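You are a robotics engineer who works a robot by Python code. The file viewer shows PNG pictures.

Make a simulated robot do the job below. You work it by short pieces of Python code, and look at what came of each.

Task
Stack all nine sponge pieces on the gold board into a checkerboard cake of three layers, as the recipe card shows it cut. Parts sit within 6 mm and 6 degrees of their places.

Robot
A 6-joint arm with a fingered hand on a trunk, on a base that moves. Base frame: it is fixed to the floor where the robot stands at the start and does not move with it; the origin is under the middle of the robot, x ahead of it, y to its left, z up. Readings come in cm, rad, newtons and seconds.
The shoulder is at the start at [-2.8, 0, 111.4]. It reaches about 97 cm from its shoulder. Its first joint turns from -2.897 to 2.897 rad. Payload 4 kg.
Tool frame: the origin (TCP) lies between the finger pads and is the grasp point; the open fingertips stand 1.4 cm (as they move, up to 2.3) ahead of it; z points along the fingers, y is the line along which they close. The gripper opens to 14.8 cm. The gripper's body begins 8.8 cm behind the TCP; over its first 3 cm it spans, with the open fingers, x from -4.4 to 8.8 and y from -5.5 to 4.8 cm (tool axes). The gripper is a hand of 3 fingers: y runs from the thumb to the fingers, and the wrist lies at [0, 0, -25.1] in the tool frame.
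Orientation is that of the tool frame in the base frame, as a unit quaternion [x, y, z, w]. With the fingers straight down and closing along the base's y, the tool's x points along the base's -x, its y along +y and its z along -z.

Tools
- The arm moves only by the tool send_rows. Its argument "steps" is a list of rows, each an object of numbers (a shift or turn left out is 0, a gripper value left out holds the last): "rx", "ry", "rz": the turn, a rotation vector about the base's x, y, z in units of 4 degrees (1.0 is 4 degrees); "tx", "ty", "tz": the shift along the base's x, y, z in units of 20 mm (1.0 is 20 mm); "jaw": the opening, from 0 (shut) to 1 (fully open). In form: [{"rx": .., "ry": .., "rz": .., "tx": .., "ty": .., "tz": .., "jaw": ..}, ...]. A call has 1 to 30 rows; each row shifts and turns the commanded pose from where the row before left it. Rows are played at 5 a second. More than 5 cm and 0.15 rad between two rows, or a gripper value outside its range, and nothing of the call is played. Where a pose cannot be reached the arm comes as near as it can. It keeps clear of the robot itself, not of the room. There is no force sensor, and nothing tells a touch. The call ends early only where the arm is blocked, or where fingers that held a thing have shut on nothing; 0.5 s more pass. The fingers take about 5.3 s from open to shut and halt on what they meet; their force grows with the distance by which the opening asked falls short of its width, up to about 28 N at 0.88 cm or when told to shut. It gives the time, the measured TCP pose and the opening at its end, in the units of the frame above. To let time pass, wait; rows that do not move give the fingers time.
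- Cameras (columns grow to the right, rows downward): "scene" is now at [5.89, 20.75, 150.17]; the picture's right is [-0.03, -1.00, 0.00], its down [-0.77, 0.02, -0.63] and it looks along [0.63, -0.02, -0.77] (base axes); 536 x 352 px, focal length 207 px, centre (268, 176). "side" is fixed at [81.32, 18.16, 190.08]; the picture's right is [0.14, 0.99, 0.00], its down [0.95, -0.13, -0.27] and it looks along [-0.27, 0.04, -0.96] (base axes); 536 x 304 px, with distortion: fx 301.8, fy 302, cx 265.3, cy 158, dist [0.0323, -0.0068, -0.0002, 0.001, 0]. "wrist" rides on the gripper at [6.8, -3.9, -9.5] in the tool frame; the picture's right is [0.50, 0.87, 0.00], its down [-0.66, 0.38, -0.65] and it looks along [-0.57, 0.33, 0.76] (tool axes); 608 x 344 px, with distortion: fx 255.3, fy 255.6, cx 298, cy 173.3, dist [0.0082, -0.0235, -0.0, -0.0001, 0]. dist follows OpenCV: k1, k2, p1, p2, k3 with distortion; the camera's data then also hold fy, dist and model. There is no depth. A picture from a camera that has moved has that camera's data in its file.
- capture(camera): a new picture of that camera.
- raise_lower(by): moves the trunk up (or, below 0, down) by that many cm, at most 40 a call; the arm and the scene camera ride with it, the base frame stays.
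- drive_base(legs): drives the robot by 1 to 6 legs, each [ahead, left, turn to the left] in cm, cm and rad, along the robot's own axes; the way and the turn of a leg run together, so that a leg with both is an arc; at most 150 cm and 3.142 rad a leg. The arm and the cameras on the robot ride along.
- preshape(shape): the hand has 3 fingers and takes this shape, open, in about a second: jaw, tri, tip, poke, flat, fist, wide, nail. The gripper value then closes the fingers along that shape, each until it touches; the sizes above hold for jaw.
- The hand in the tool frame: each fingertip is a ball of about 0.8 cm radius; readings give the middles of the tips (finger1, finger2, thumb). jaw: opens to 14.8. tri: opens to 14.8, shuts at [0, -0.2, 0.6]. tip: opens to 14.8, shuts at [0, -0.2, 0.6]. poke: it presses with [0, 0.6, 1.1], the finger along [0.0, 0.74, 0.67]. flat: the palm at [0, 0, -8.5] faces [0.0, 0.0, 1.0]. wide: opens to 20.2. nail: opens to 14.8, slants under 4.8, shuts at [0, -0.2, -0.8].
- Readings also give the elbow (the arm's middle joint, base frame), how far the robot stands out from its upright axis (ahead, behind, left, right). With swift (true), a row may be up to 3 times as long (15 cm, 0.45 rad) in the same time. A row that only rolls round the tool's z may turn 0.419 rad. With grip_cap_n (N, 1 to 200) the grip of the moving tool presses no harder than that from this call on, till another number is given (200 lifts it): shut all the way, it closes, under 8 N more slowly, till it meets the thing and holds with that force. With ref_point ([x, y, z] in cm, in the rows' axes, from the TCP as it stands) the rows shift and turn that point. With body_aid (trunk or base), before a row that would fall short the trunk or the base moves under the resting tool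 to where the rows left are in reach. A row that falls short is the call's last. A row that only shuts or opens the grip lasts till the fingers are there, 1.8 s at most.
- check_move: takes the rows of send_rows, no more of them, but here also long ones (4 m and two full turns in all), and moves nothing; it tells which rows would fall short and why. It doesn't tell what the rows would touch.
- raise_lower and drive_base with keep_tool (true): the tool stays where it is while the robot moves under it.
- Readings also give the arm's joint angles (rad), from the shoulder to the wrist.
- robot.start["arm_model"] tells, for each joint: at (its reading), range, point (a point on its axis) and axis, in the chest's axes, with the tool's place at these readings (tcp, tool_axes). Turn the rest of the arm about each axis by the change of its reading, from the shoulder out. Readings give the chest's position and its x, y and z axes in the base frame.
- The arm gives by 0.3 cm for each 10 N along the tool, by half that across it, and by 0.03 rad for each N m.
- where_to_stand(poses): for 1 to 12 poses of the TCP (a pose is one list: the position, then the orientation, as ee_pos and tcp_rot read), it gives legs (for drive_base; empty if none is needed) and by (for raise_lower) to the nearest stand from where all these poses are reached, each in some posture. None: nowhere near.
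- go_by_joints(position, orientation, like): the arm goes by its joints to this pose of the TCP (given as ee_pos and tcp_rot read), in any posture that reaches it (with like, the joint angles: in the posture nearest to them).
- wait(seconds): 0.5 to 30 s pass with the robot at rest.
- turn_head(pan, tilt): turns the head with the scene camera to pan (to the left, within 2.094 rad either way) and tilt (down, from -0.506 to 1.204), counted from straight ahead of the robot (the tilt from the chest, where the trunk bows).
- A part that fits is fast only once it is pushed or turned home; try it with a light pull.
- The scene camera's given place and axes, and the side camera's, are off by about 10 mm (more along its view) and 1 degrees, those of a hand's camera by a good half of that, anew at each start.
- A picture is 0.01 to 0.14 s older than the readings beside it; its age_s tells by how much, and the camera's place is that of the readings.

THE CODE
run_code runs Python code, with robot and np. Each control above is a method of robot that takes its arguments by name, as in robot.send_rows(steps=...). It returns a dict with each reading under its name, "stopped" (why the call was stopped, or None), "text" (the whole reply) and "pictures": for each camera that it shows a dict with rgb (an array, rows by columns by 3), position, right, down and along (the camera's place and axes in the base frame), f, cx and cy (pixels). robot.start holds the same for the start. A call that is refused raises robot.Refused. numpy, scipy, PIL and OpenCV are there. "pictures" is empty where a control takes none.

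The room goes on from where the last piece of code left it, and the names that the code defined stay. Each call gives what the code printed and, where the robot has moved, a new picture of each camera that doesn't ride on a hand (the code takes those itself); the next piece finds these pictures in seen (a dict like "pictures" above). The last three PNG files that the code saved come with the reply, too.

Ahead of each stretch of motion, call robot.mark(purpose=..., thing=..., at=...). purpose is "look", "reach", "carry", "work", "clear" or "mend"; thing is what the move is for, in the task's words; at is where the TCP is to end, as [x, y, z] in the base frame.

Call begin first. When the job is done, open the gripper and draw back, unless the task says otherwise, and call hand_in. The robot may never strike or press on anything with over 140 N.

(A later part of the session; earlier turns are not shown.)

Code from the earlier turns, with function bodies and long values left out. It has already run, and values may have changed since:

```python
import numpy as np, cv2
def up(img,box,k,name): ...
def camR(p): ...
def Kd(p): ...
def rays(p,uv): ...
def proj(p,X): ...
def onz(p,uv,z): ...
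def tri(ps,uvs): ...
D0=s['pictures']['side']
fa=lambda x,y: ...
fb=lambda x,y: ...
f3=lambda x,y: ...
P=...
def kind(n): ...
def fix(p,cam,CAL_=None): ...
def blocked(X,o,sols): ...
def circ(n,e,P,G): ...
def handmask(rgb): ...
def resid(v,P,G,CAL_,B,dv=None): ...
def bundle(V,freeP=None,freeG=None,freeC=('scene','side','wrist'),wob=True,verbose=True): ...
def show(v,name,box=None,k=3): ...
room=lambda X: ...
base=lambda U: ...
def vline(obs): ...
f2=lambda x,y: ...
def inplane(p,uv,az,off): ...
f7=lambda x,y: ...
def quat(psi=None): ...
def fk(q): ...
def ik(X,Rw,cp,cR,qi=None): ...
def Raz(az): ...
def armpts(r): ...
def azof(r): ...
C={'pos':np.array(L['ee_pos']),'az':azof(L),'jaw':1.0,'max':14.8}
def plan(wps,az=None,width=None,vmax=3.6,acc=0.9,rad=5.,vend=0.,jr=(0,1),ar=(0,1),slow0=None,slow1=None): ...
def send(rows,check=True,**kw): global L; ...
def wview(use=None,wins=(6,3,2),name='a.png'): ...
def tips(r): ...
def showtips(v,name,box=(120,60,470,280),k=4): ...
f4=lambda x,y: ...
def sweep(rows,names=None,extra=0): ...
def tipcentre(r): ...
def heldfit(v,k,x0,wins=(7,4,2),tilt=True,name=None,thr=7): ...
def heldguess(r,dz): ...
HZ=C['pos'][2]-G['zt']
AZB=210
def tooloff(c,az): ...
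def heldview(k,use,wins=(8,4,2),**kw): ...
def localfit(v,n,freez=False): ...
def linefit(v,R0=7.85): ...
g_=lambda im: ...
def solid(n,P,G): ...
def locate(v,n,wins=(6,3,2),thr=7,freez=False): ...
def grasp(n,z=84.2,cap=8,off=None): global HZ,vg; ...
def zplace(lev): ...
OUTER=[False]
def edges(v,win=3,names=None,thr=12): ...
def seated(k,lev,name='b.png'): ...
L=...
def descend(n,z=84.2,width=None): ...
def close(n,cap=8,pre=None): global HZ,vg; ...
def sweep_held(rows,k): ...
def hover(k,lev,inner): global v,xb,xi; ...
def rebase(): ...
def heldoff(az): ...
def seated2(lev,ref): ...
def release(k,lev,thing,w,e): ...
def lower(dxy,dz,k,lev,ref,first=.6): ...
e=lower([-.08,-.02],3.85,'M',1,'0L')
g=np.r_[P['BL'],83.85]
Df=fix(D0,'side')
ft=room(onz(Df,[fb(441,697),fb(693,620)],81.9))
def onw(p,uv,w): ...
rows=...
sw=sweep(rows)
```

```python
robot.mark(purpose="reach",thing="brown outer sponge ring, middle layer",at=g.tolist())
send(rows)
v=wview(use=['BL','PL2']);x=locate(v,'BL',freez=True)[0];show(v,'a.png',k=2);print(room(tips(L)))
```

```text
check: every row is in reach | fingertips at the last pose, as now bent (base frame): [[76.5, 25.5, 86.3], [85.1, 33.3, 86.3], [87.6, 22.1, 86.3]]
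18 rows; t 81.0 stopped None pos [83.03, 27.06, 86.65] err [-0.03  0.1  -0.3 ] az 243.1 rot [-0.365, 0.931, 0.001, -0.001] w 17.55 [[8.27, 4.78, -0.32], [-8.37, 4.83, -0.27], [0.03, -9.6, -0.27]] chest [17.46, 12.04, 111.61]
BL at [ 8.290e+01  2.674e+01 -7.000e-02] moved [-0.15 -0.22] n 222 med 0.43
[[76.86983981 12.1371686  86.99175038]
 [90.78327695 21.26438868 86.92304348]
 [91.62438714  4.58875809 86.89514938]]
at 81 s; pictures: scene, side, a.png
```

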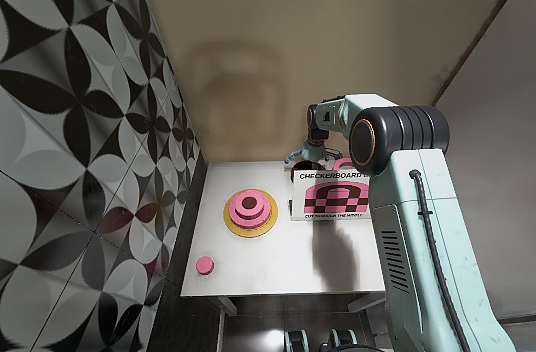

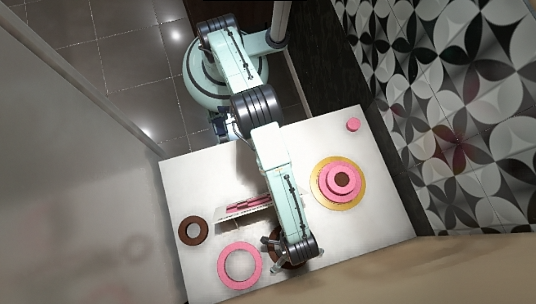

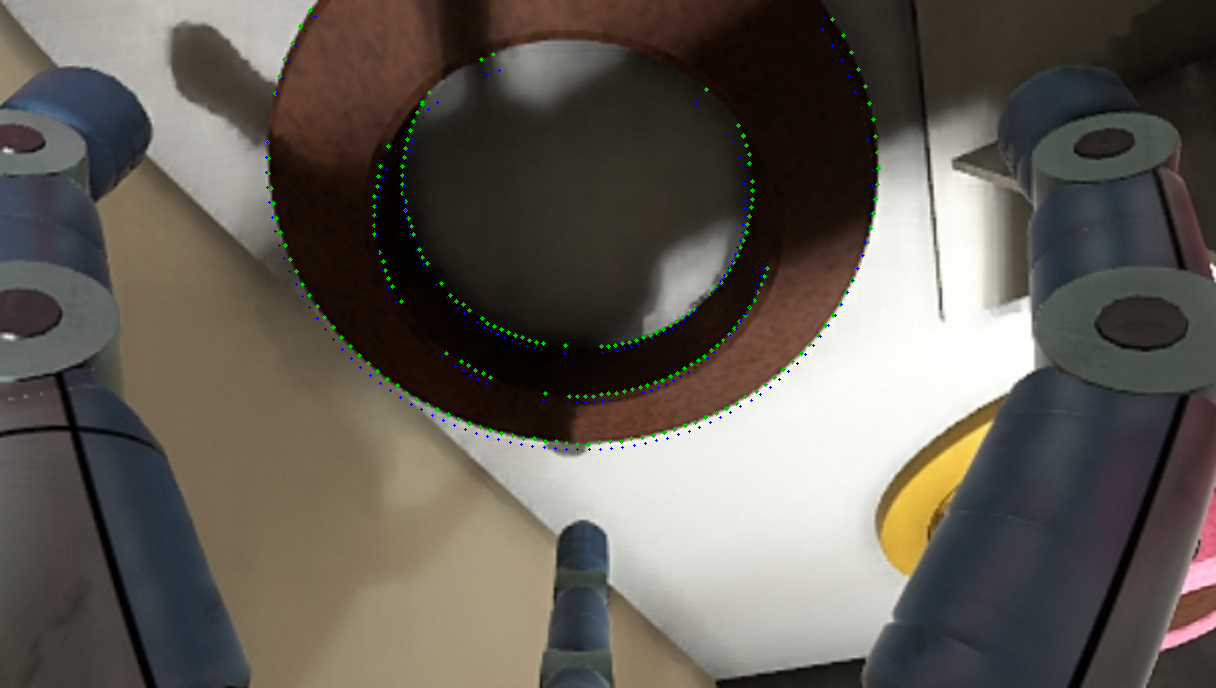

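```python
P['BL']=np.array([82.95,26.85])
if descend('BL',83.9) and close('BL'):
    rebase()
    dst=np.r_[P['board']+[-.05,.03],zplace(1)+HZ]-heldoff(AZB)
    rows=plan([C['pos']+base([.6,0,7]),base([86.8,35,94]),dst+[0,0,6.8],dst+[0,0,3.8]],az=AZB,rad=6,ar=(.45,.95),vmax=3.2,acc=.8)
    sw=sweep_held(rows,'L');print(sw)
    if sw.get('card',9)>2:
        robot.mark(purpose="carry",thing="brown outer sponge ring, middle layer",at=dst.tolist())
        send(rows);hover('L',1,'1M');xr=locate(v,'1S')[0];print('1S-held',(xr[:2]-v['held'][:2]).round(2))
```

```text
{'card': 2.61, 'PL2': 2.05, 'BL': 0.54}
5 rows; t 82.2 stopped None pos [82.99, 26.83, 83.99] err [ 0.04 -0.02  0.09] az 243.1 rot [-0.365, 0.931, 0.001, -0.001] w 17.55 [[8.27, 4.78, -0.32], [-8.37, 4.83, -0.27], [0.03, -9.6, -0.27]] chest [17.47, 12.03, 111.61]
BL at [8.291e+01 2.678e+01 5.000e-02] moved [-0.04 -0.07] n 188 med 0.34
1 rows; t 83.9 stopped None pos [82.99, 26.84, 84.03] err [ 0.04 -0.01  0.13] az 243.1 rot [-0.365, 0.931, 0.001, -0.001] w 14.38 [[6.9, 3.99, 0.59], [-6.77, 3.87, 0.63], [-0.01, -8.35, 0.4]] chest [17.46, 12.03, 111.61]
[ 0.10220388 -0.30814253] 8.0426401914716
held [8.308e+01 2.676e+01 8.222e+01 7.500e-01 2.000e-02] rel TCP [ 0.09 -0.08 -1.81] n 209 med 0.33
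{'PL2': 2.81}
check: every row is in reach | fingertips at the last pose, as now bent (base frame): [[56.1, 50.4, 91.0], [69.6, 52.6, 91.0], [65.0, 39.3, 91.2]]
18 rows; t 87.9 stopped None pos [63.4, 47.59, 91.69] err [-0.21 -0.01  0.16] az 209.9 rot [-0.084, 0.996, 0.002, -0.001] w 14.47 [[6.9, 3.99, 0.59], [-6.87, 3.83, 0.6], [0.0, -8.38, 0.47]] chest [17.46, 12.03, 111.61]
held [63.6  47.41 89.71  0.25 -0.83] rel TCP [ 0.2  -0.18 -1.98] n 198 med 0.32
board at [64.   48.22 -0.19] moved [0.31 0.82] n 11 med 0.39
1M at [63.44 47.41 -0.  ] moved [-0.12 -0.02] n 57 med 0.43
inner-held [-0.16  0.  ] board-held [0.4  0.81] dz 4.03
1S at [63.56 47.31  0.  ] moved [-0.1  -0.08] n 91 med 0.98
1S-held [-0.03 -0.1 ]
at 88 s; pictures: scene, side, c.png, b.png, a.png
```

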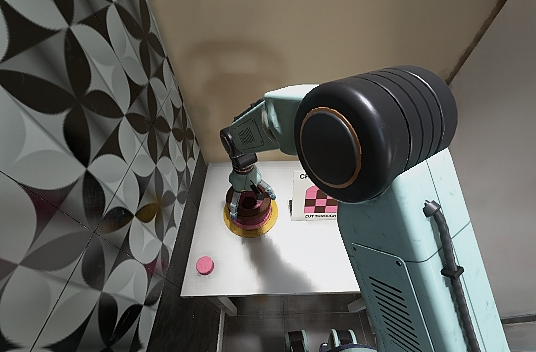

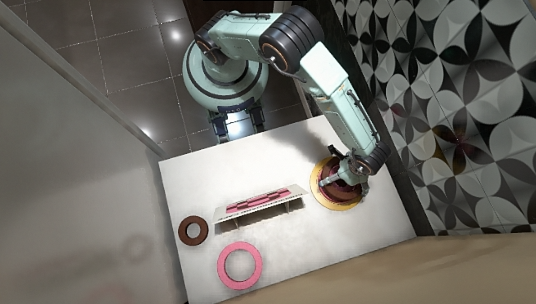

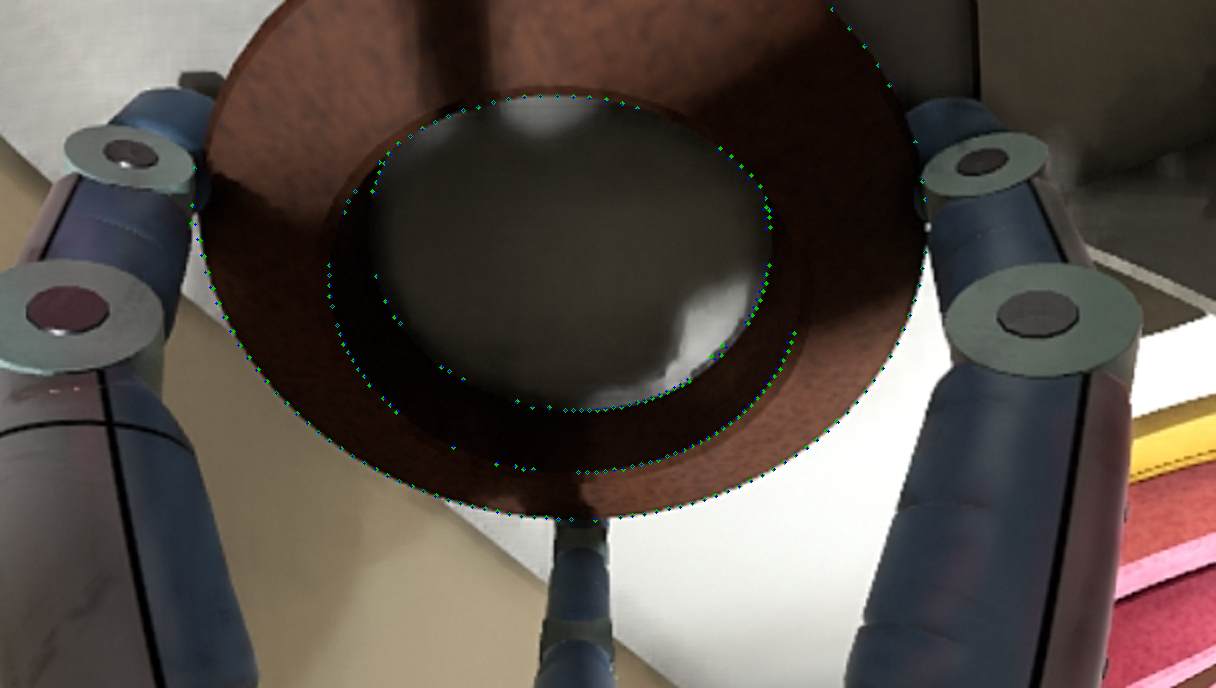

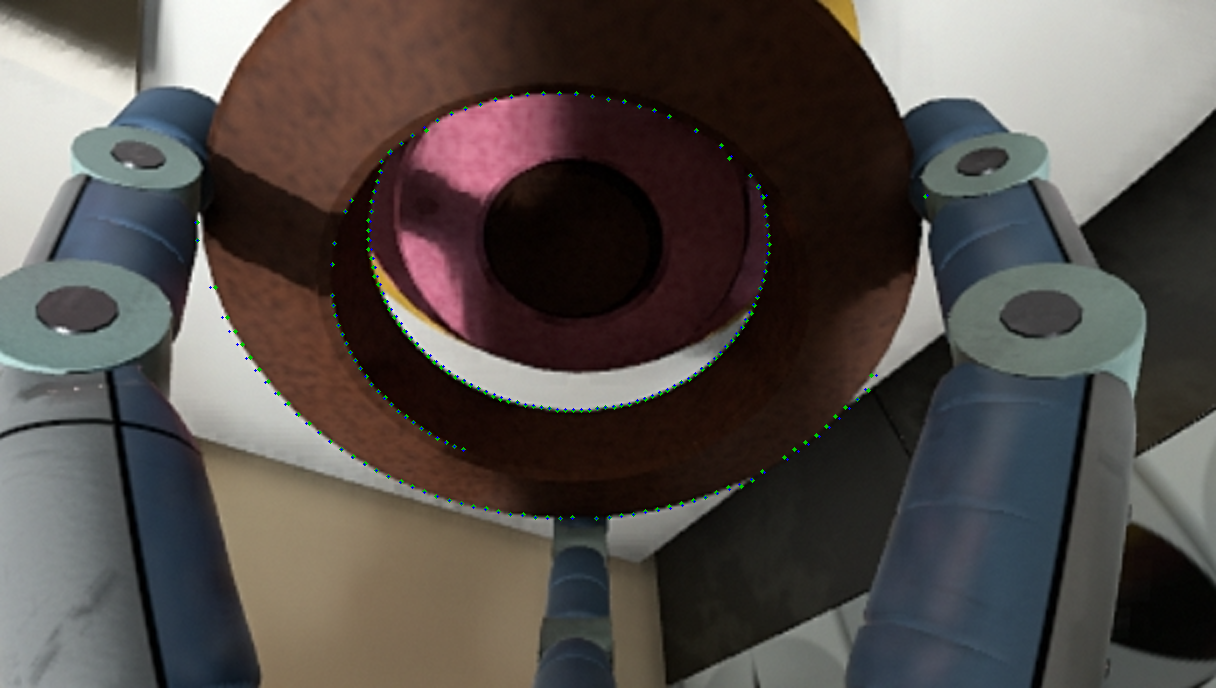

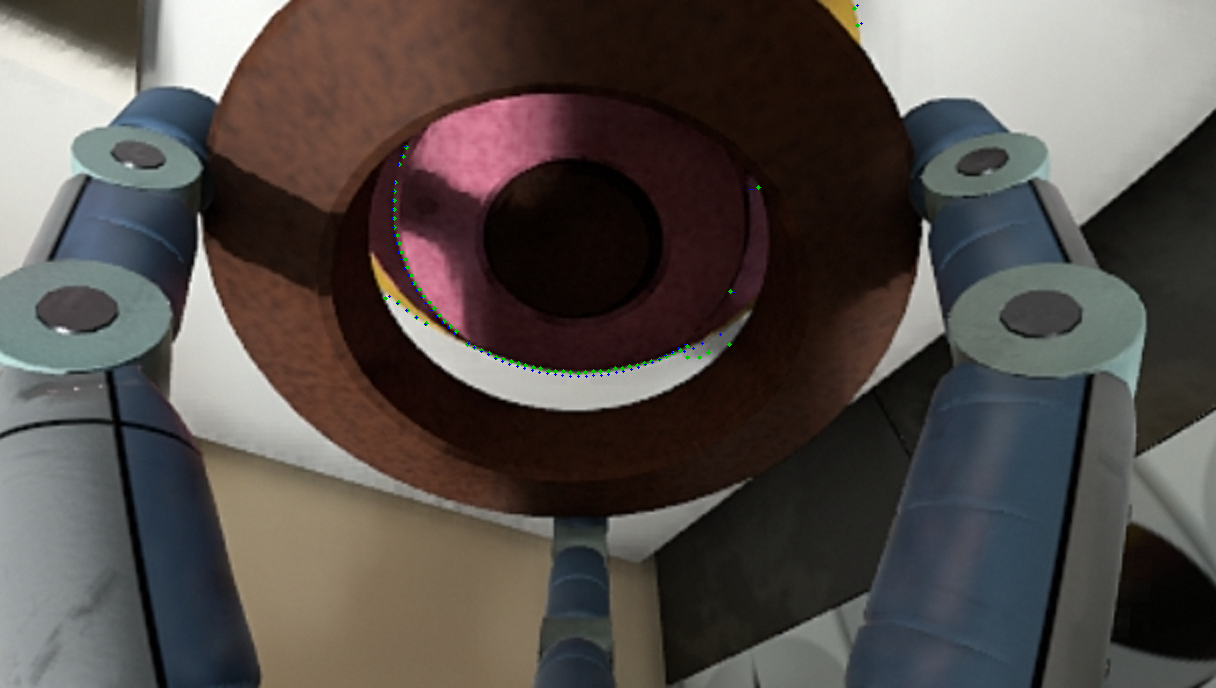

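```python
def lower(dxy,dz,first=.6):
    p0=C['pos'].copy()
    send(plan([p0+[dxy[0],dxy[1],-first],p0+[dxy[0],dxy[1],-dz]],vmax=.7,acc=.3,rad=.4),check=False)
lower([-.03,.02],3.9)
u=wview(use=['board']);OUTER[0]=True;x=heldfit(u,'L',np.r_[P['board'],zplace(1)],name='a.png');OUTER[0]=False
u['names']=['1M','1S'];locate(u,'1M',freez=True)
up(g_(u['p']['rgb']),(0,0,608,344),2,'b.png');up(robot.capture(camera='scene')['pictures']['scene']['rgb'],(205,165,295,245),10,'c.png')
```

```text
8 rows; t 89.8 stopped None pos [63.53, 47.59, 87.86] err [-0.05 -0.03  0.23] az 210.0 rot [-0.085, 0.996, 0.003, -0.004] w 14.47 [[6.9, 3.99, 0.59], [-6.87, 3.83, 0.6], [0.0, -8.38, 0.47]] chest [17.46, 12.02, 111.61]
held [ 6.354e+01  4.756e+01  8.592e+01  8.000e-02 -1.470e+00] rel TCP [ 0.01 -0.03 -1.94] n 89 med 0.16
1M at [63.46 47.46 -0.  ] moved [-0.11  0.03] n 209 med 0.2
at 90 s; pictures: scene, side, a.png, b.png, c.png
```

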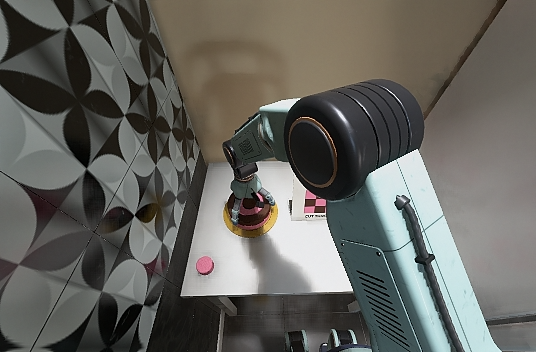

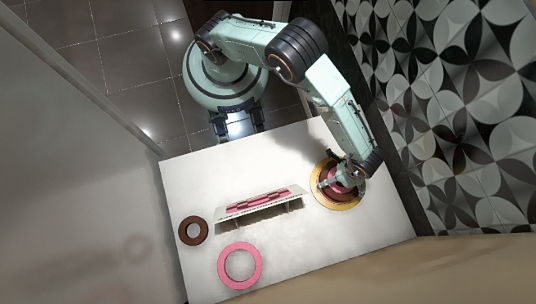

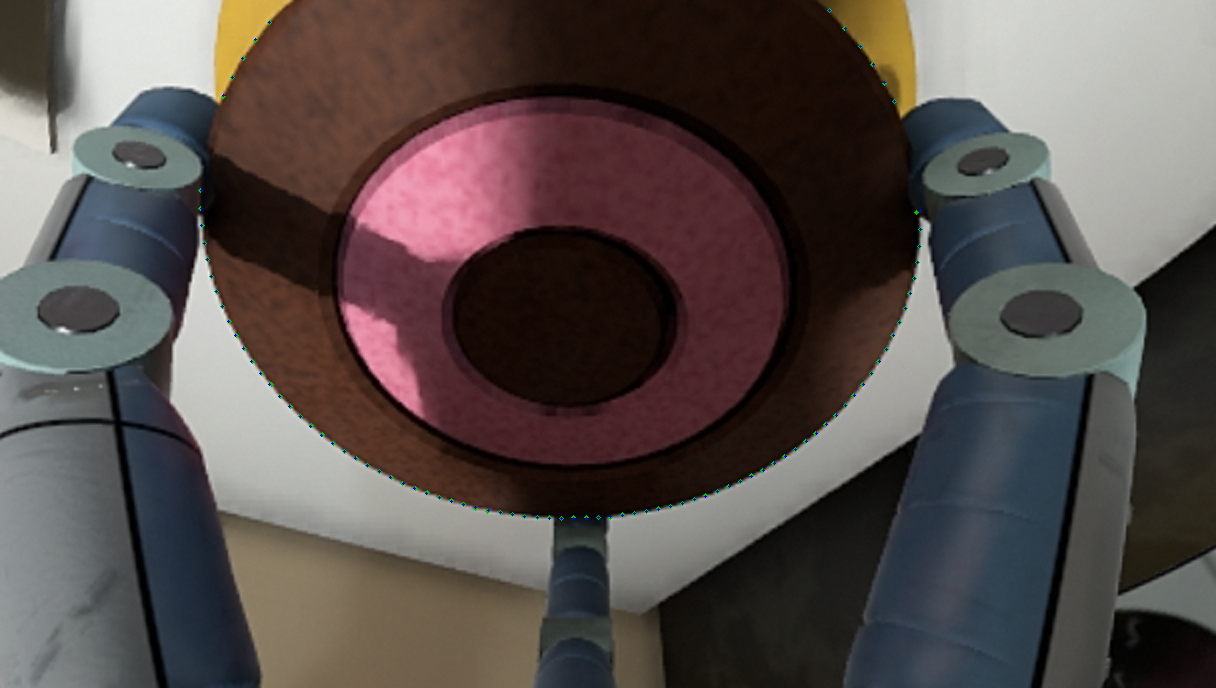

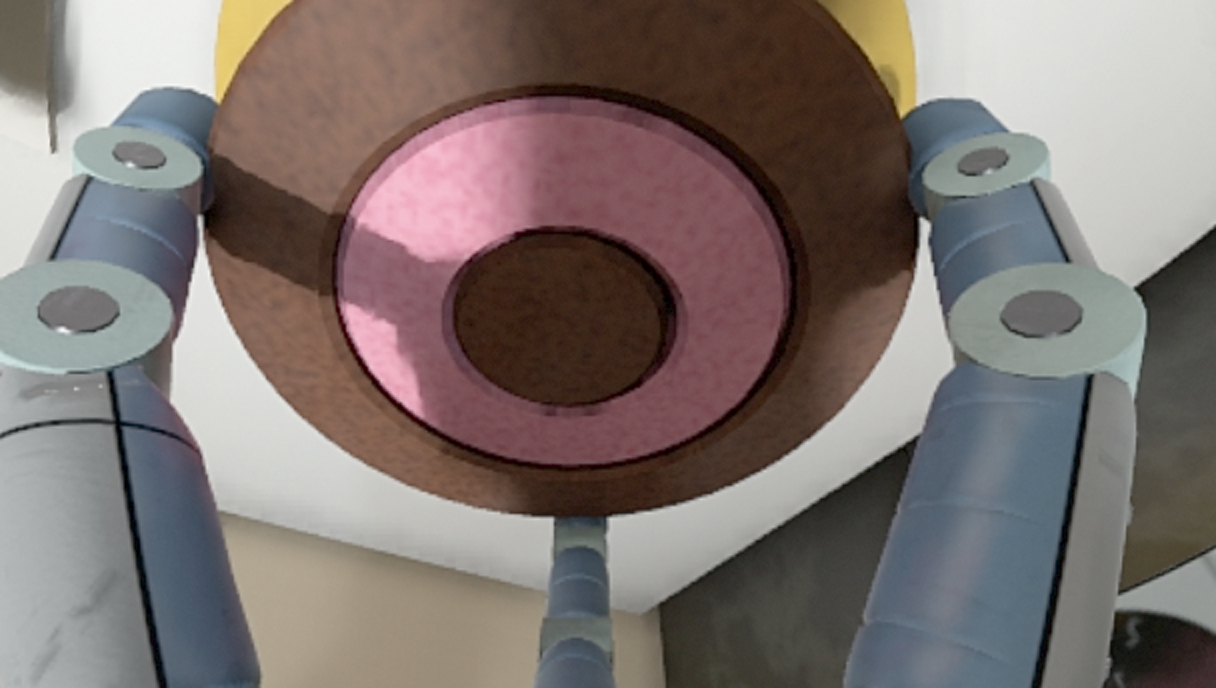

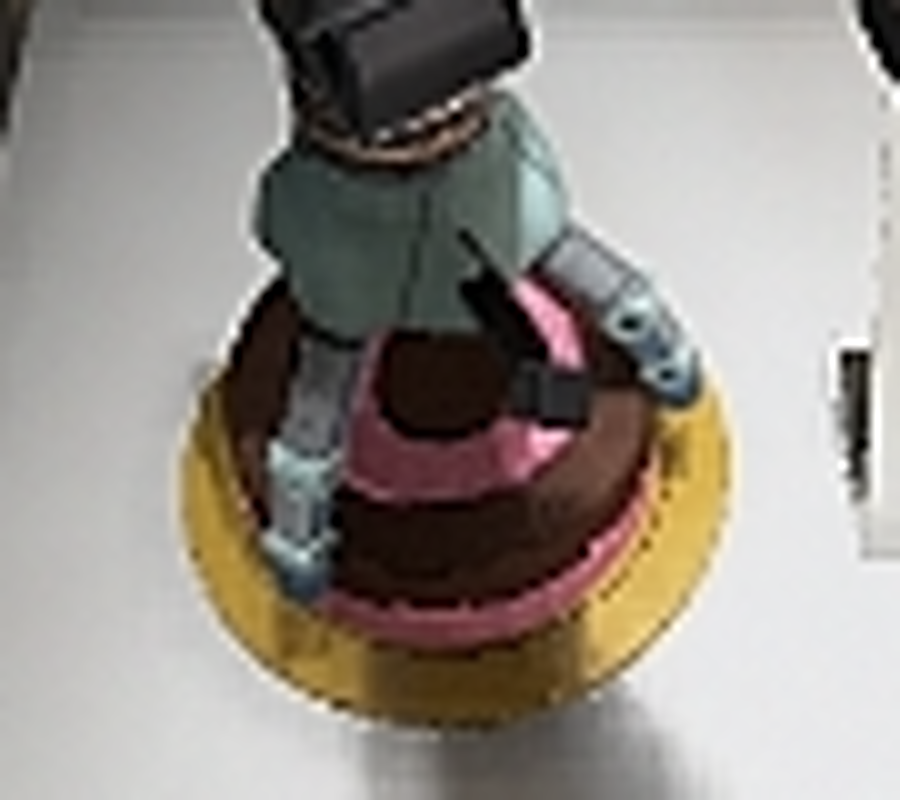

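```python
a,b=release('L',1,"brown outer sponge ring, middle layer",17.4,np.array([-.1,.1]))
rebase();g=np.r_[P['PSL'],84.2];print(room(g))
rows=plan([C['pos']+[0,0,6],base([54,46.5,93.3]),g+[0,0,5.5],g+[0,0,3.3]],az=210,width=8.6,rad=5,jr=(.18,1),vmax=2.4,acc=.8)
sw=sweep(rows);print(sw);ck=robot.check_move(steps=rows+[{'tz':-1.7}])['text'];print(ck)
if min(sw.values())>.3 and ck.startswith('every row is in reach'):
    robot.mark(purpose="reach",thing="pink centre sponge piece, top layer",at=g.tolist())
    send(rows,check=False)
    v=wview(use=['PSL']);locate(v,'PSL',freez=True);OUTER[0]=True
    for n in ('1L','0L'): locate(v,n,wins=(3,2),freez=True)
    OUTER[0]=False;show(v,'a.png',k=2)
```

```text
1 rows; t 91.1 stopped None pos [63.63, 47.66, 87.62] err [ 0.05  0.04 -0.01] az 210.0 rot [-0.085, 0.996, -0.001, 0.0] w 17.35 [[8.2, 4.83, -0.24], [-8.3, 4.73, -0.18], [0.0, -9.49, -0.23]] chest [17.47, 12.03, 111.61]
[51.67866926 49.21310381 84.2       ]
{'wallL': 2.29, 'PSL': 2.6, '0L': 1.69, '1M': 2.78, '1L': 0.42}
every row is in reach
fingertips at the last pose, as now bent (base frame): [[33.7, 60.5, 84.3], [50.0, 63.2, 84.4], [44.2, 47.8, 84.4]]
16 rows; t 94.8 stopped None pos [42.55, 57.14, 87.71] err [-0.07 -0.09  0.21] az 210.0 rot [-0.085, 0.996, -0.002, 0.001] w 8.89 [[4.48, 2.55, 0.66], [-4.53, 2.6, 0.61], [-0.01, -5.31, 0.59]] chest [17.46, 12.03, 111.61]
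PSL at [42.64 57.26 -0.07] moved [0.01 0.02] n 91 med 0.21
1L at [63.57 47.63 -0.13] moved [-0.02  0.13] n 14 med 0.25
0L at [62.05 47.53  0.49] moved [-1.65 -0.1 ] n 24 med 0.61
at 95 s; pictures: scene, side, b.png, a.png
```

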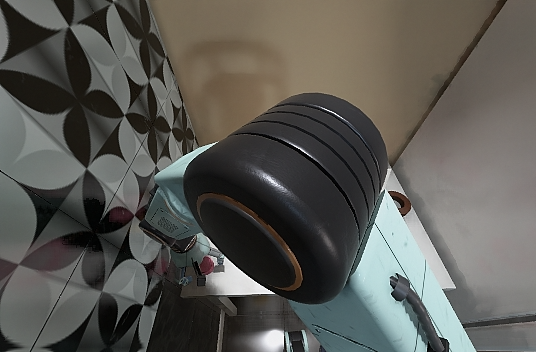

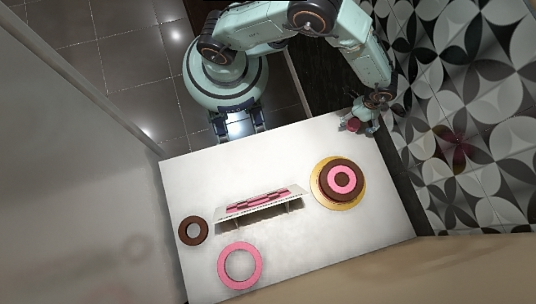

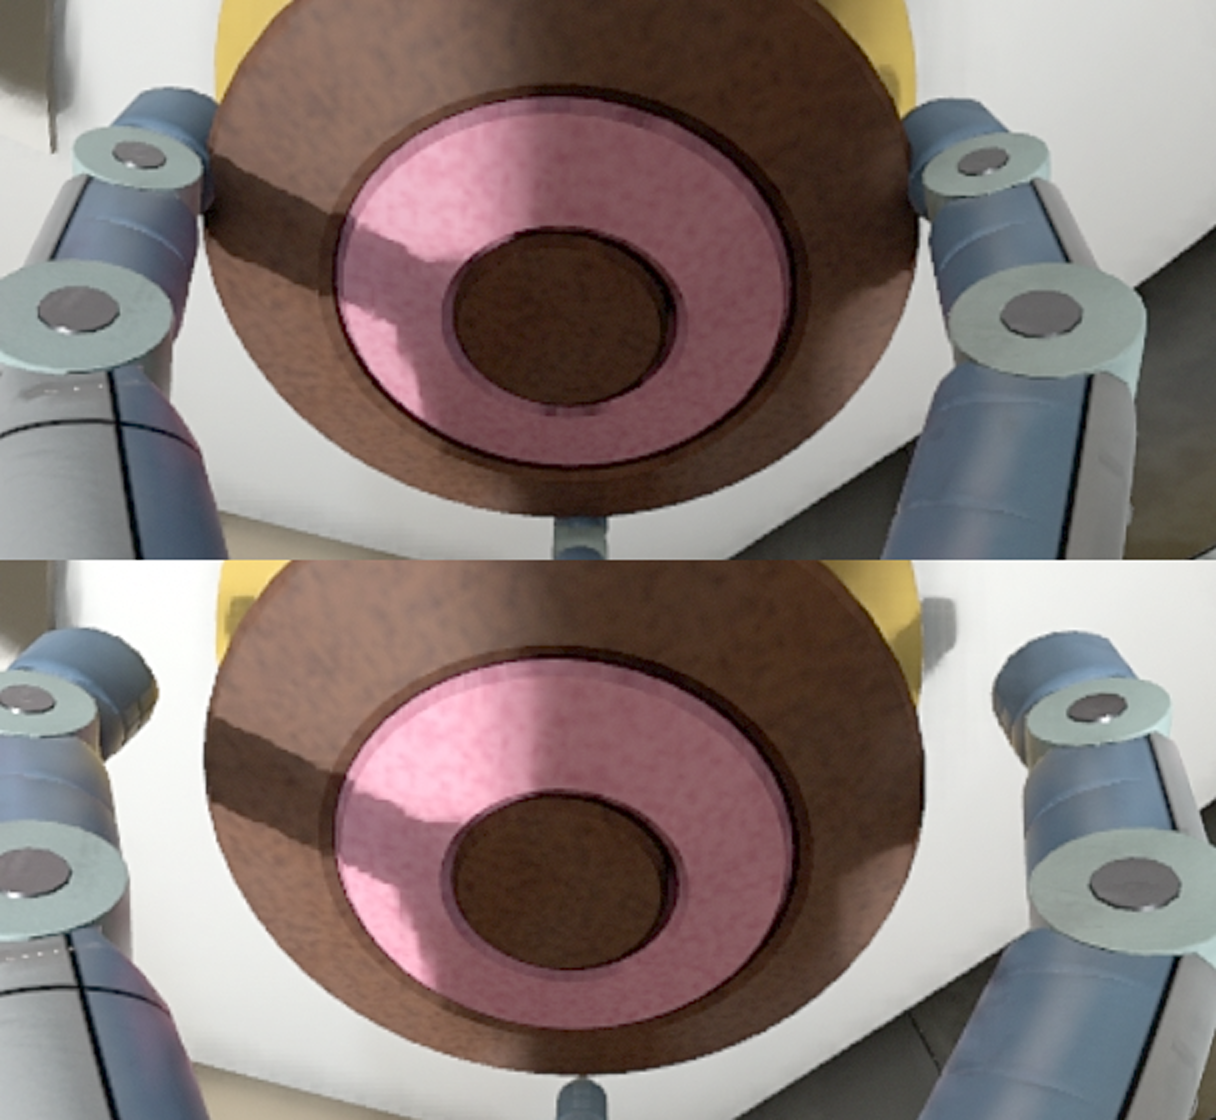

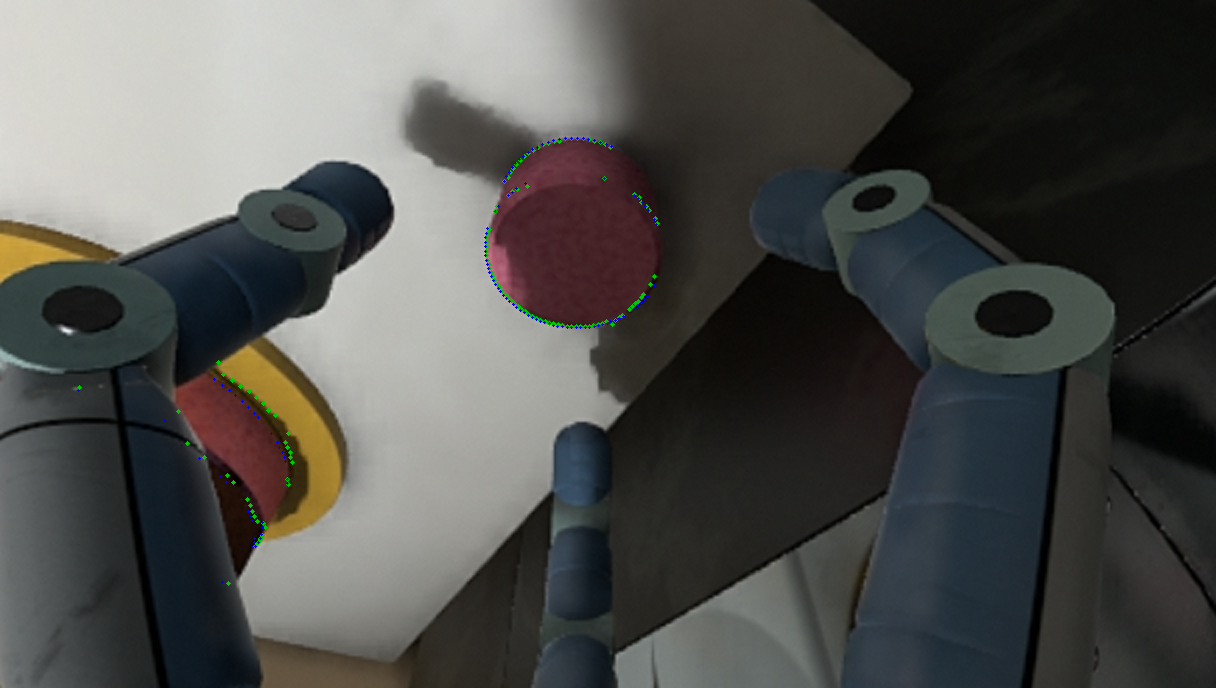

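```python
if descend('PSL',84.2,7.4) and close('PSL'):
    rebase()
    dst=np.r_[P['board']+[0,.05],zplace(2)+HZ]-heldoff(AZB)
    rows=plan([C['pos']+[0,0,5],base([57,45,94.5]),dst+[0,0,4.8],dst+[0,0,1.8]],az=AZB,rad=5)
    sw=sweep_held(rows,'S');print(sw);ck=robot.check_move(steps=rows)['text'];print(ck)
    if min(sw.values())>1.5 and ck.startswith('every row is in reach'):
        robot.mark(purpose="carry",thing="pink centre sponge piece, top layer",at=dst.tolist())
        send(rows,check=False);hover('S',2,'1L');OUTER[0]=True
        for n in ('1L','1M'): xr=locate(v,n,wins=(3,2),freez=True)[0];print((xr[:2]-v['held'][:2]).round(2))
        OUTER[0]=False
```

```text
{'wallL': 2.29, 'PSL': 1.14}
6 rows; t 96.5 stopped None pos [42.66, 57.2, 84.15] err [ 0.04 -0.03 -0.05] az 210.0 rot [-0.085, 0.996, -0.002, 0.001] w 7.49 [[3.86, 2.33, 0.67], [-3.92, 2.3, 0.54], [-0.02, -4.4, 0.51]] chest [17.46, 12.03, 111.61]
PSL at [42.57 57.21  0.07] moved [-0.05 -0.02] n 128 med 0.21
1 rows; t 98.4 stopped None pos [42.68, 57.2, 84.13] err [ 0.06 -0.03 -0.07] az 210.0 rot [-0.085, 0.996, -0.002, 0.001] w 4.51 [[2.68, 1.46, 0.52], [-2.57, 1.49, 0.53], [0.02, -2.76, 0.58]] chest [17.47, 12.03, 111.61]
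[0.04754844 0.17097658] 2.9311060391674832
held [42.54 57.65 82.3   0.47 -0.31] rel TCP [-0.14  0.45 -1.83] n 107 med 0.19
{'wallL': 2.32, '1S': 2.77, '1M': 2.72, '1L': 2.96}
every row is in reach
fingertips at the last pose, as now bent (base frame): [[60.8, 48.2, 92.0], [66.0, 49.1, 92.0], [64.2, 44.4, 91.9]]
13 rows; t 101.4 stopped None pos [63.7, 47.07, 92.49] err [-0.09 -0.02 -0.04] az 210.0 rot [-0.085, 0.996, -0.001, 0.0] w 4.53 [[2.68, 1.46, 0.52], [-2.57, 1.49, 0.53], [-0.06, -2.79, 0.51]] chest [17.47, 12.03, 111.61]
held [63.69 47.35 90.77  0.45 -0.37] rel TCP [-0.01  0.28 -1.72] n 123 med 0.25
board at [6.372e+01 4.737e+01 2.000e-02] moved [ 0.03 -0.03] n 20 med 0.2
1L at [63.64 47.48 -0.  ] moved [ 0.06 -0.03] n 51 med 0.2
inner-held [-0.05  0.13] board-held [0.03 0.03] dz 1.97
1L at [63.66 47.57 -0.1 ] moved [0.07 0.07] n 64 med 0.15
[-0.03  0.23]
1M at [ 6.363e+01  4.748e+01 -1.000e-02] moved [0.06 0.04] n 55 med 0.19
[-0.06  0.13]
at 101 s; pictures: scene, side, c.png, b.png, a.png
```

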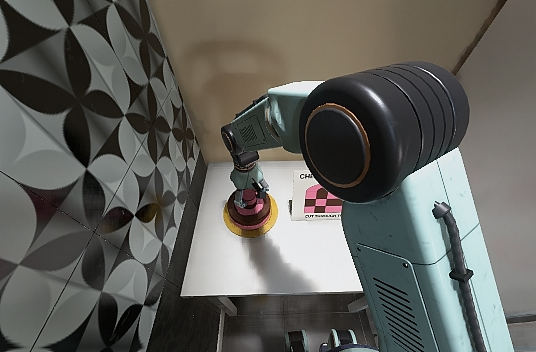

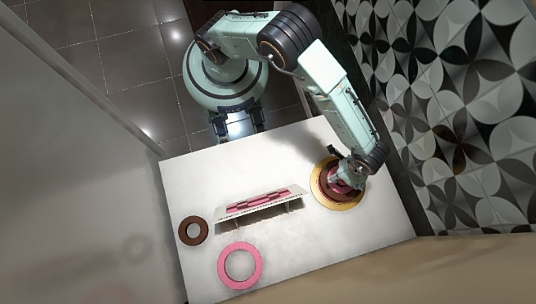

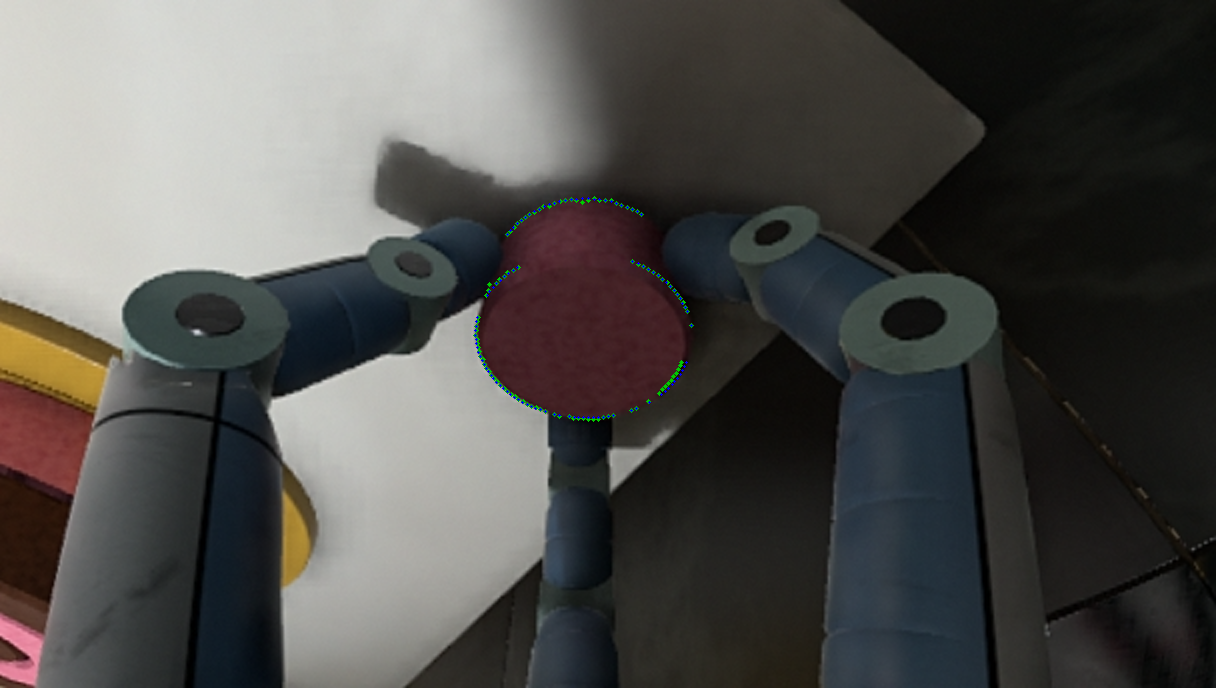

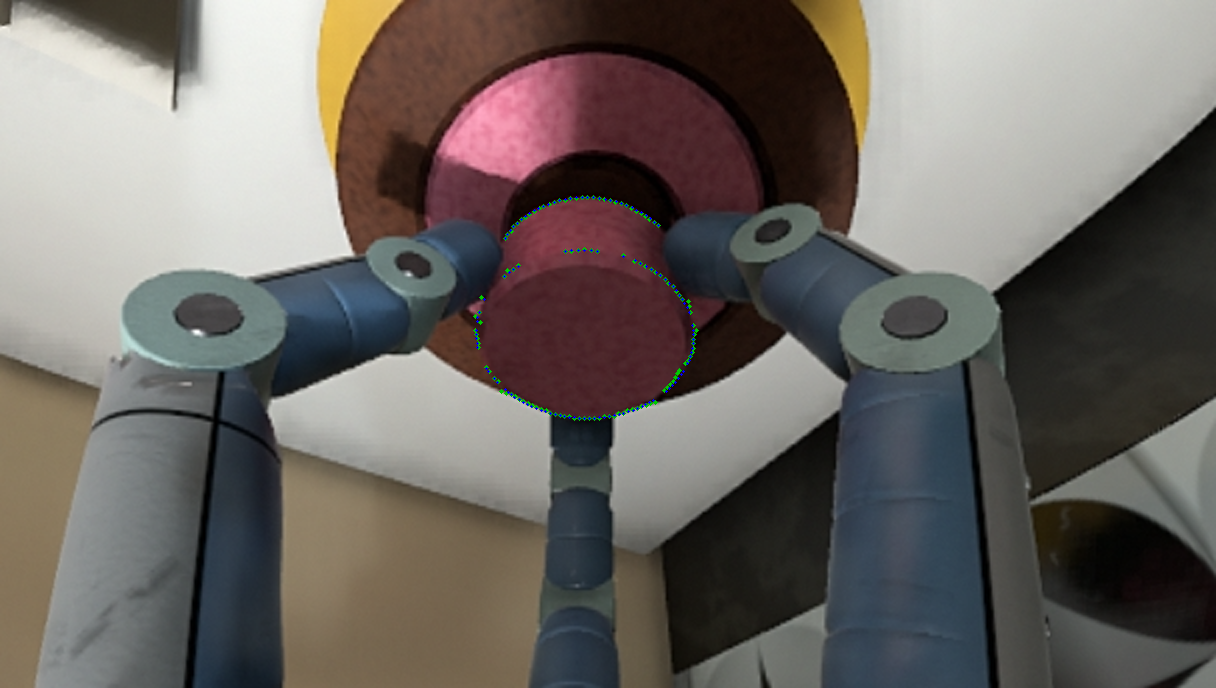

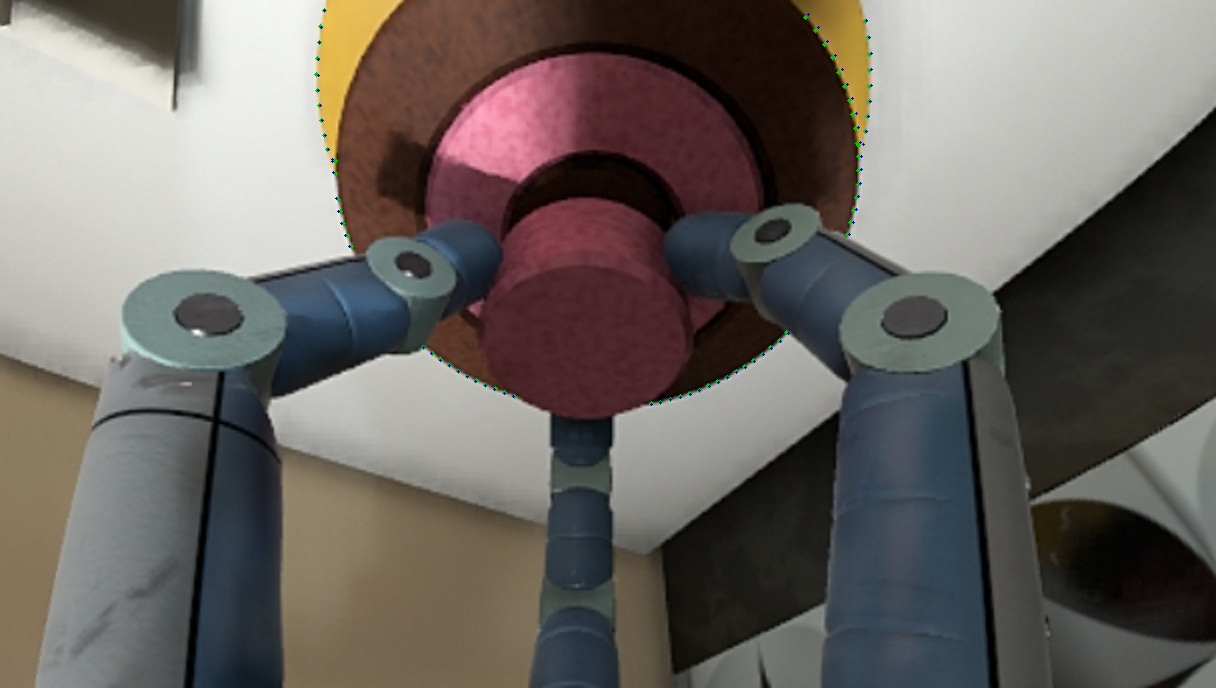

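```python
lower([.02,.07],1.92);e=seated2(2,'1L')
if L['stopped'] is None and np.abs(e).max()<.3:
    a,b=release('S',2,"pink centre sponge piece, top layer",7.,e)
    rebase();g=np.r_[P['BMR'],84.15];print(room(g))
    rows=plan([C['pos']+[0,0,5.8],base([57.5,28,96]),base([56.5,-17.3,92]),g+[0,0,6],g+[0,0,3.3]],az=190,width=12.4,rad=7,jr=(.1,.7),ar=(.2,.65))
    sw=sweep(rows);print(len(rows),sw);ck=robot.check_move(steps=rows)['text'];print(ck)
    if min(sw.values())>.3 and sw.get('card',9)>1.7 and sw.get('wallR',9)>1.7 and ck.startswith('every row is in reach'):
        robot.mark(purpose="reach",thing="brown middle sponge ring, top layer",at=g.tolist())
        send(rows,check=False)
        v=wview(use=['BMR']);locate(v,'BMR',freez=True);locate(v,'PL2',freez=True);show(v,'a.png',k=2)
```

```text
6 rows; t 102.9 stopped None pos [63.72, 47.3, 90.59] err [-0.09  0.14 -0.02] az 210.0 rot [-0.085, 0.996, -0.002, 0.001] w 4.53 [[2.68, 1.46, 0.52], [-2.57, 1.49, 0.53], [-0.06, -2.79, 0.51]] chest [17.47, 12.03, 111.61]
board at [ 6.359e+01  4.741e+01 -4.000e-02] moved [-0.1   0.01] n 17 med 0.09
1L at [63.5  47.59 -0.17] moved [-0.09  0.09] n 43 med 0.09
piece - place [0.03 0.2  0.06] vs 1L [0.11 0.02 0.18]
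1 rows; t 104.1 stopped None pos [63.72, 47.3, 90.61] err [-0.09  0.14  0.  ] az 210.0 rot [-0.085, 0.996, -0.002, 0.001] w 6.99 [[3.72, 2.03, 0.59], [-3.67, 2.22, 0.64], [0.02, -4.28, 0.6]] chest [17.47, 12.03, 111.61]
[ 72.10968474 -17.46906083  84.15      ]
26 {'wallR': 1.99, 'card': 2.55, 'BMR': 2.12, '1S': 1.62, '1M': 0.94, '1L': 1.0, '2S': 0.76}
every row is in reach
fingertips at the last pose, as now bent (base frame): [[70.8, -2.4, 86.8], [78.1, -3.6, 86.9], [73.3, -9.4, 86.9]]
26 rows; t 109.6 stopped None pos [74.14, -5.05, 87.51] err [ 0.12 -0.01  0.06] az 190.2 rot [0.088, 0.996, 0.0, 0.0] w 12.09 [[5.95, 3.49, 0.57], [-6.0, 3.39, 0.5], [-0.03, -7.05, 0.57]] chest [17.47, 12.03, 111.61]
BMR at [74.   -5.11  0.11] moved [-0.02 -0.07] n 252 med 0.21
PL2 at [87.03  9.52  0.12] moved [ 0.   -0.08] n 270 med 0.32
at 110 s; pictures: scene, side, b.png, a.png
```

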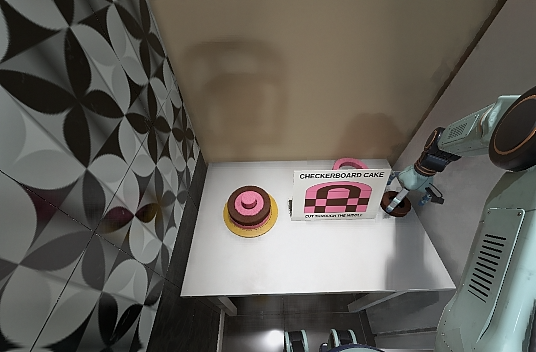

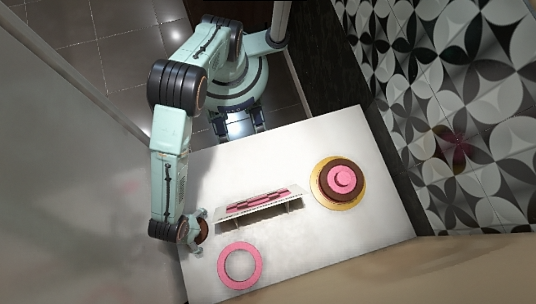

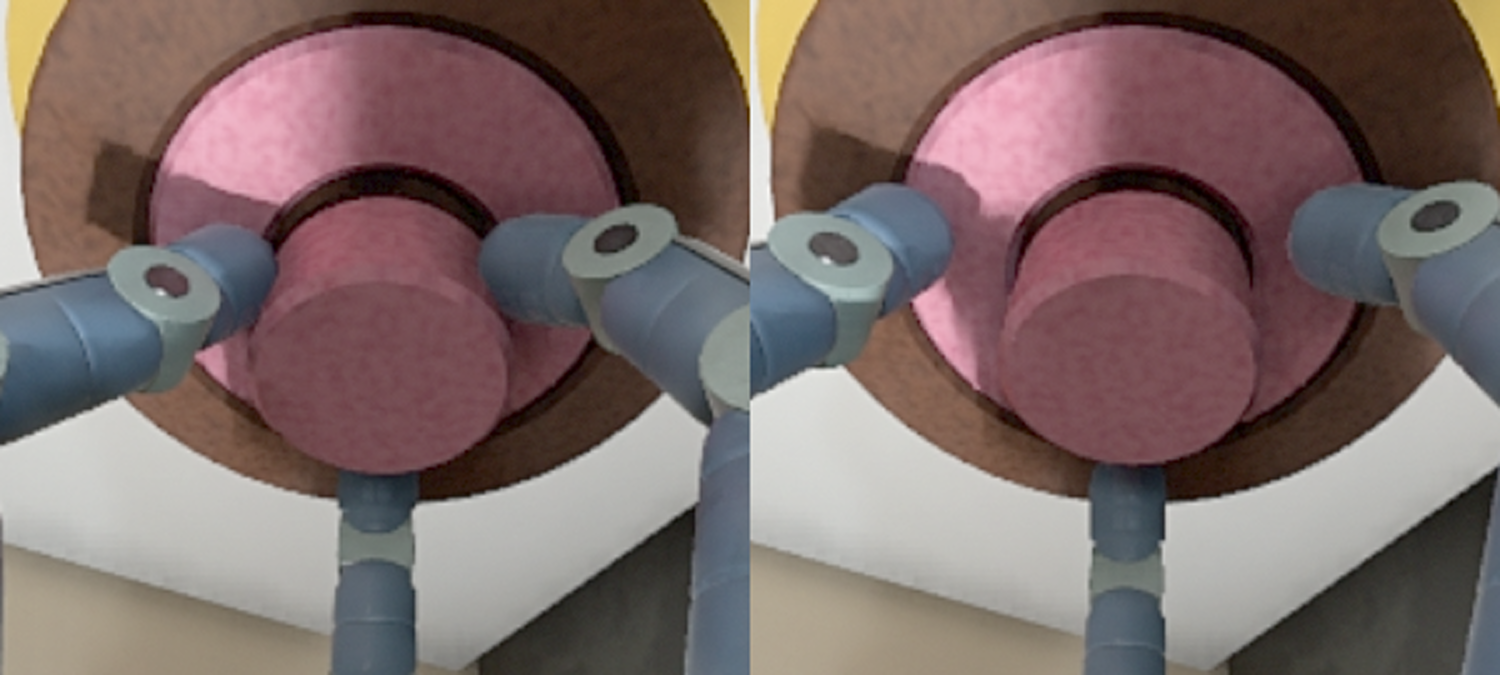

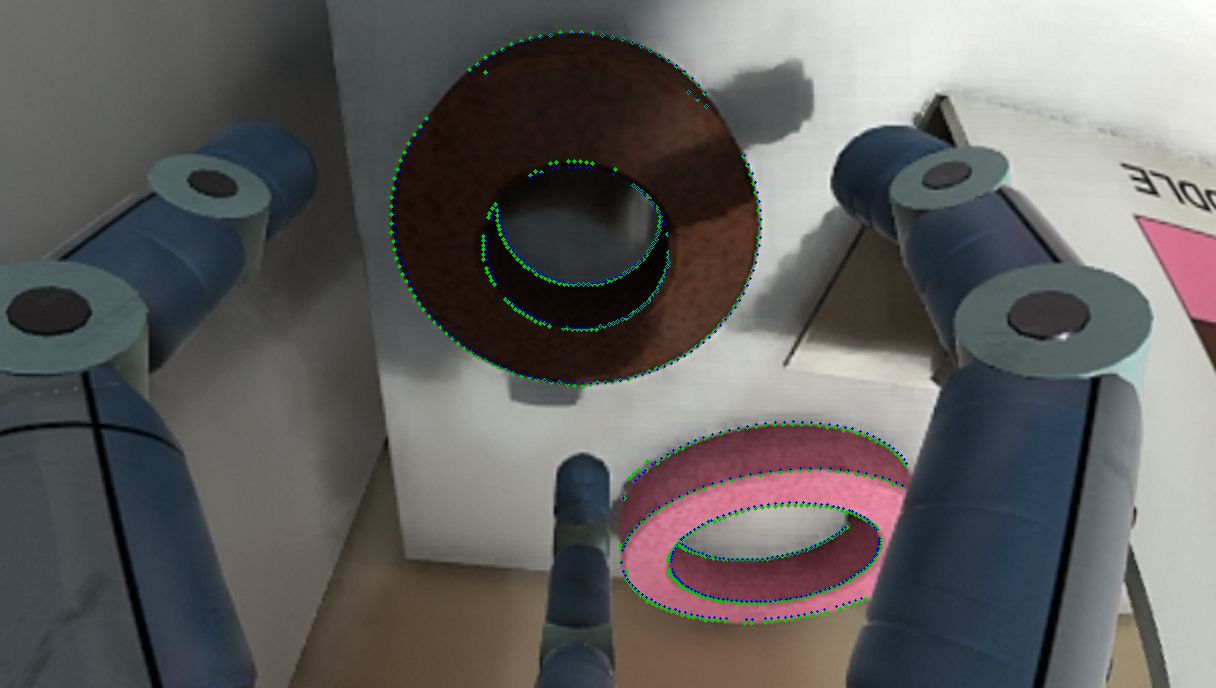

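```python
HH=2.8
if descend('BMR',84.15) and close('BMR'):
    rebase()
    dst=np.r_[P['board']+[.02,.12],zplace(2)+HZ]-heldoff(AZB)
    rows=plan([C['pos']+[0,0,5.5],base([56.5,-17.5,91.5]),base([57.5,30,96.5]),dst+[0,0,6.5],dst+[0,0,3.7]],az=AZB,rad=7,ar=(.4,.85))
    sw=sweep_held(rows,'M');print(len(rows),sw);ck=robot.check_move(steps=rows)['text'];print(ck)
    if min(sw.values())>1.7 and ck.startswith('every row is in reach'):
        robot.mark(purpose="carry",thing="brown middle sponge ring, top layer",at=dst.tolist())
        send(rows,check=False);hover('M',2,'2S');OUTER[0]=True
        for n in ('1L',): xr=locate(v,n,wins=(3,2),freez=True)[0];print((xr[:2]-v['held'][:2]).round(2))
        OUTER[0]=False
```

```text
{'wallR': 1.97, 'card': 2.2, 'BMR': 1.12}
5 rows; t 110.9 stopped None pos [73.96, -5.04, 84.11] err [-0.06 -0.   -0.04] az 190.2 rot [0.088, 0.996, 0.0, 0.0] w 12.09 [[5.95, 3.49, 0.57], [-6.0, 3.39, 0.5], [-0.03, -7.05, 0.57]] chest [17.47, 12.03, 111.61]
BMR at [74.05 -5.09 -0.1 ] moved [ 0.02 -0.05] n 217 med 0.25
1 rows; t 112.8 stopped None pos [73.96, -5.04, 84.13] err [-0.06 -0.   -0.02] az 190.2 rot [0.088, 0.996, 0.0, 0.001] w 9.47 [[4.65, 2.84, 0.61], [-4.55, 2.67, 0.64], [-0.01, -5.66, 0.61]] chest [17.47, 12.03, 111.61]
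[ 0.10451816 -0.19539466] 5.4658051463520065
held [73.89 -5.12 82.06  0.21 -1.27] rel TCP [-0.07 -0.08 -2.07] n 243 med 0.28
26 {'wallR': 2.22, 'card': 2.61}
every row is in reach
fingertips at the last pose, as now bent (base frame): [[58.6, 49.5, 93.6], [67.8, 51.0, 93.6], [64.7, 41.9, 93.6]]
26 rows; t 118.4 stopped None pos [63.83, 47.6, 94.27] err [ 0.05 -0.02  0.04] az 209.7 rot [-0.082, 0.997, 0.0, -0.001] w 9.41 [[4.82, 2.7, 0.69], [-4.58, 2.65, 0.6], [-0.03, -5.81, 0.62]] chest [17.47, 12.03, 111.61]
held [63.74 47.41 92.33  1.64 -0.66] rel TCP [-0.09 -0.19 -1.94] n 174 med 0.38
board at [ 6.365e+01  4.738e+01 -2.000e-02] moved [-0.04 -0.03] n 19 med 0.1
2S at [63.74 47.82  0.  ] moved [0.03 0.22] n 40 med 0.54
inner-held [0.   0.41] board-held [-0.09 -0.03] dz 3.78
1L at [ 6.358e+01  4.757e+01 -4.000e-02] moved [-0.01  0.06] n 23 med 0.12
[-0.16  0.16]
at 118 s; pictures: scene, side, c.png, b.png, a.png
```

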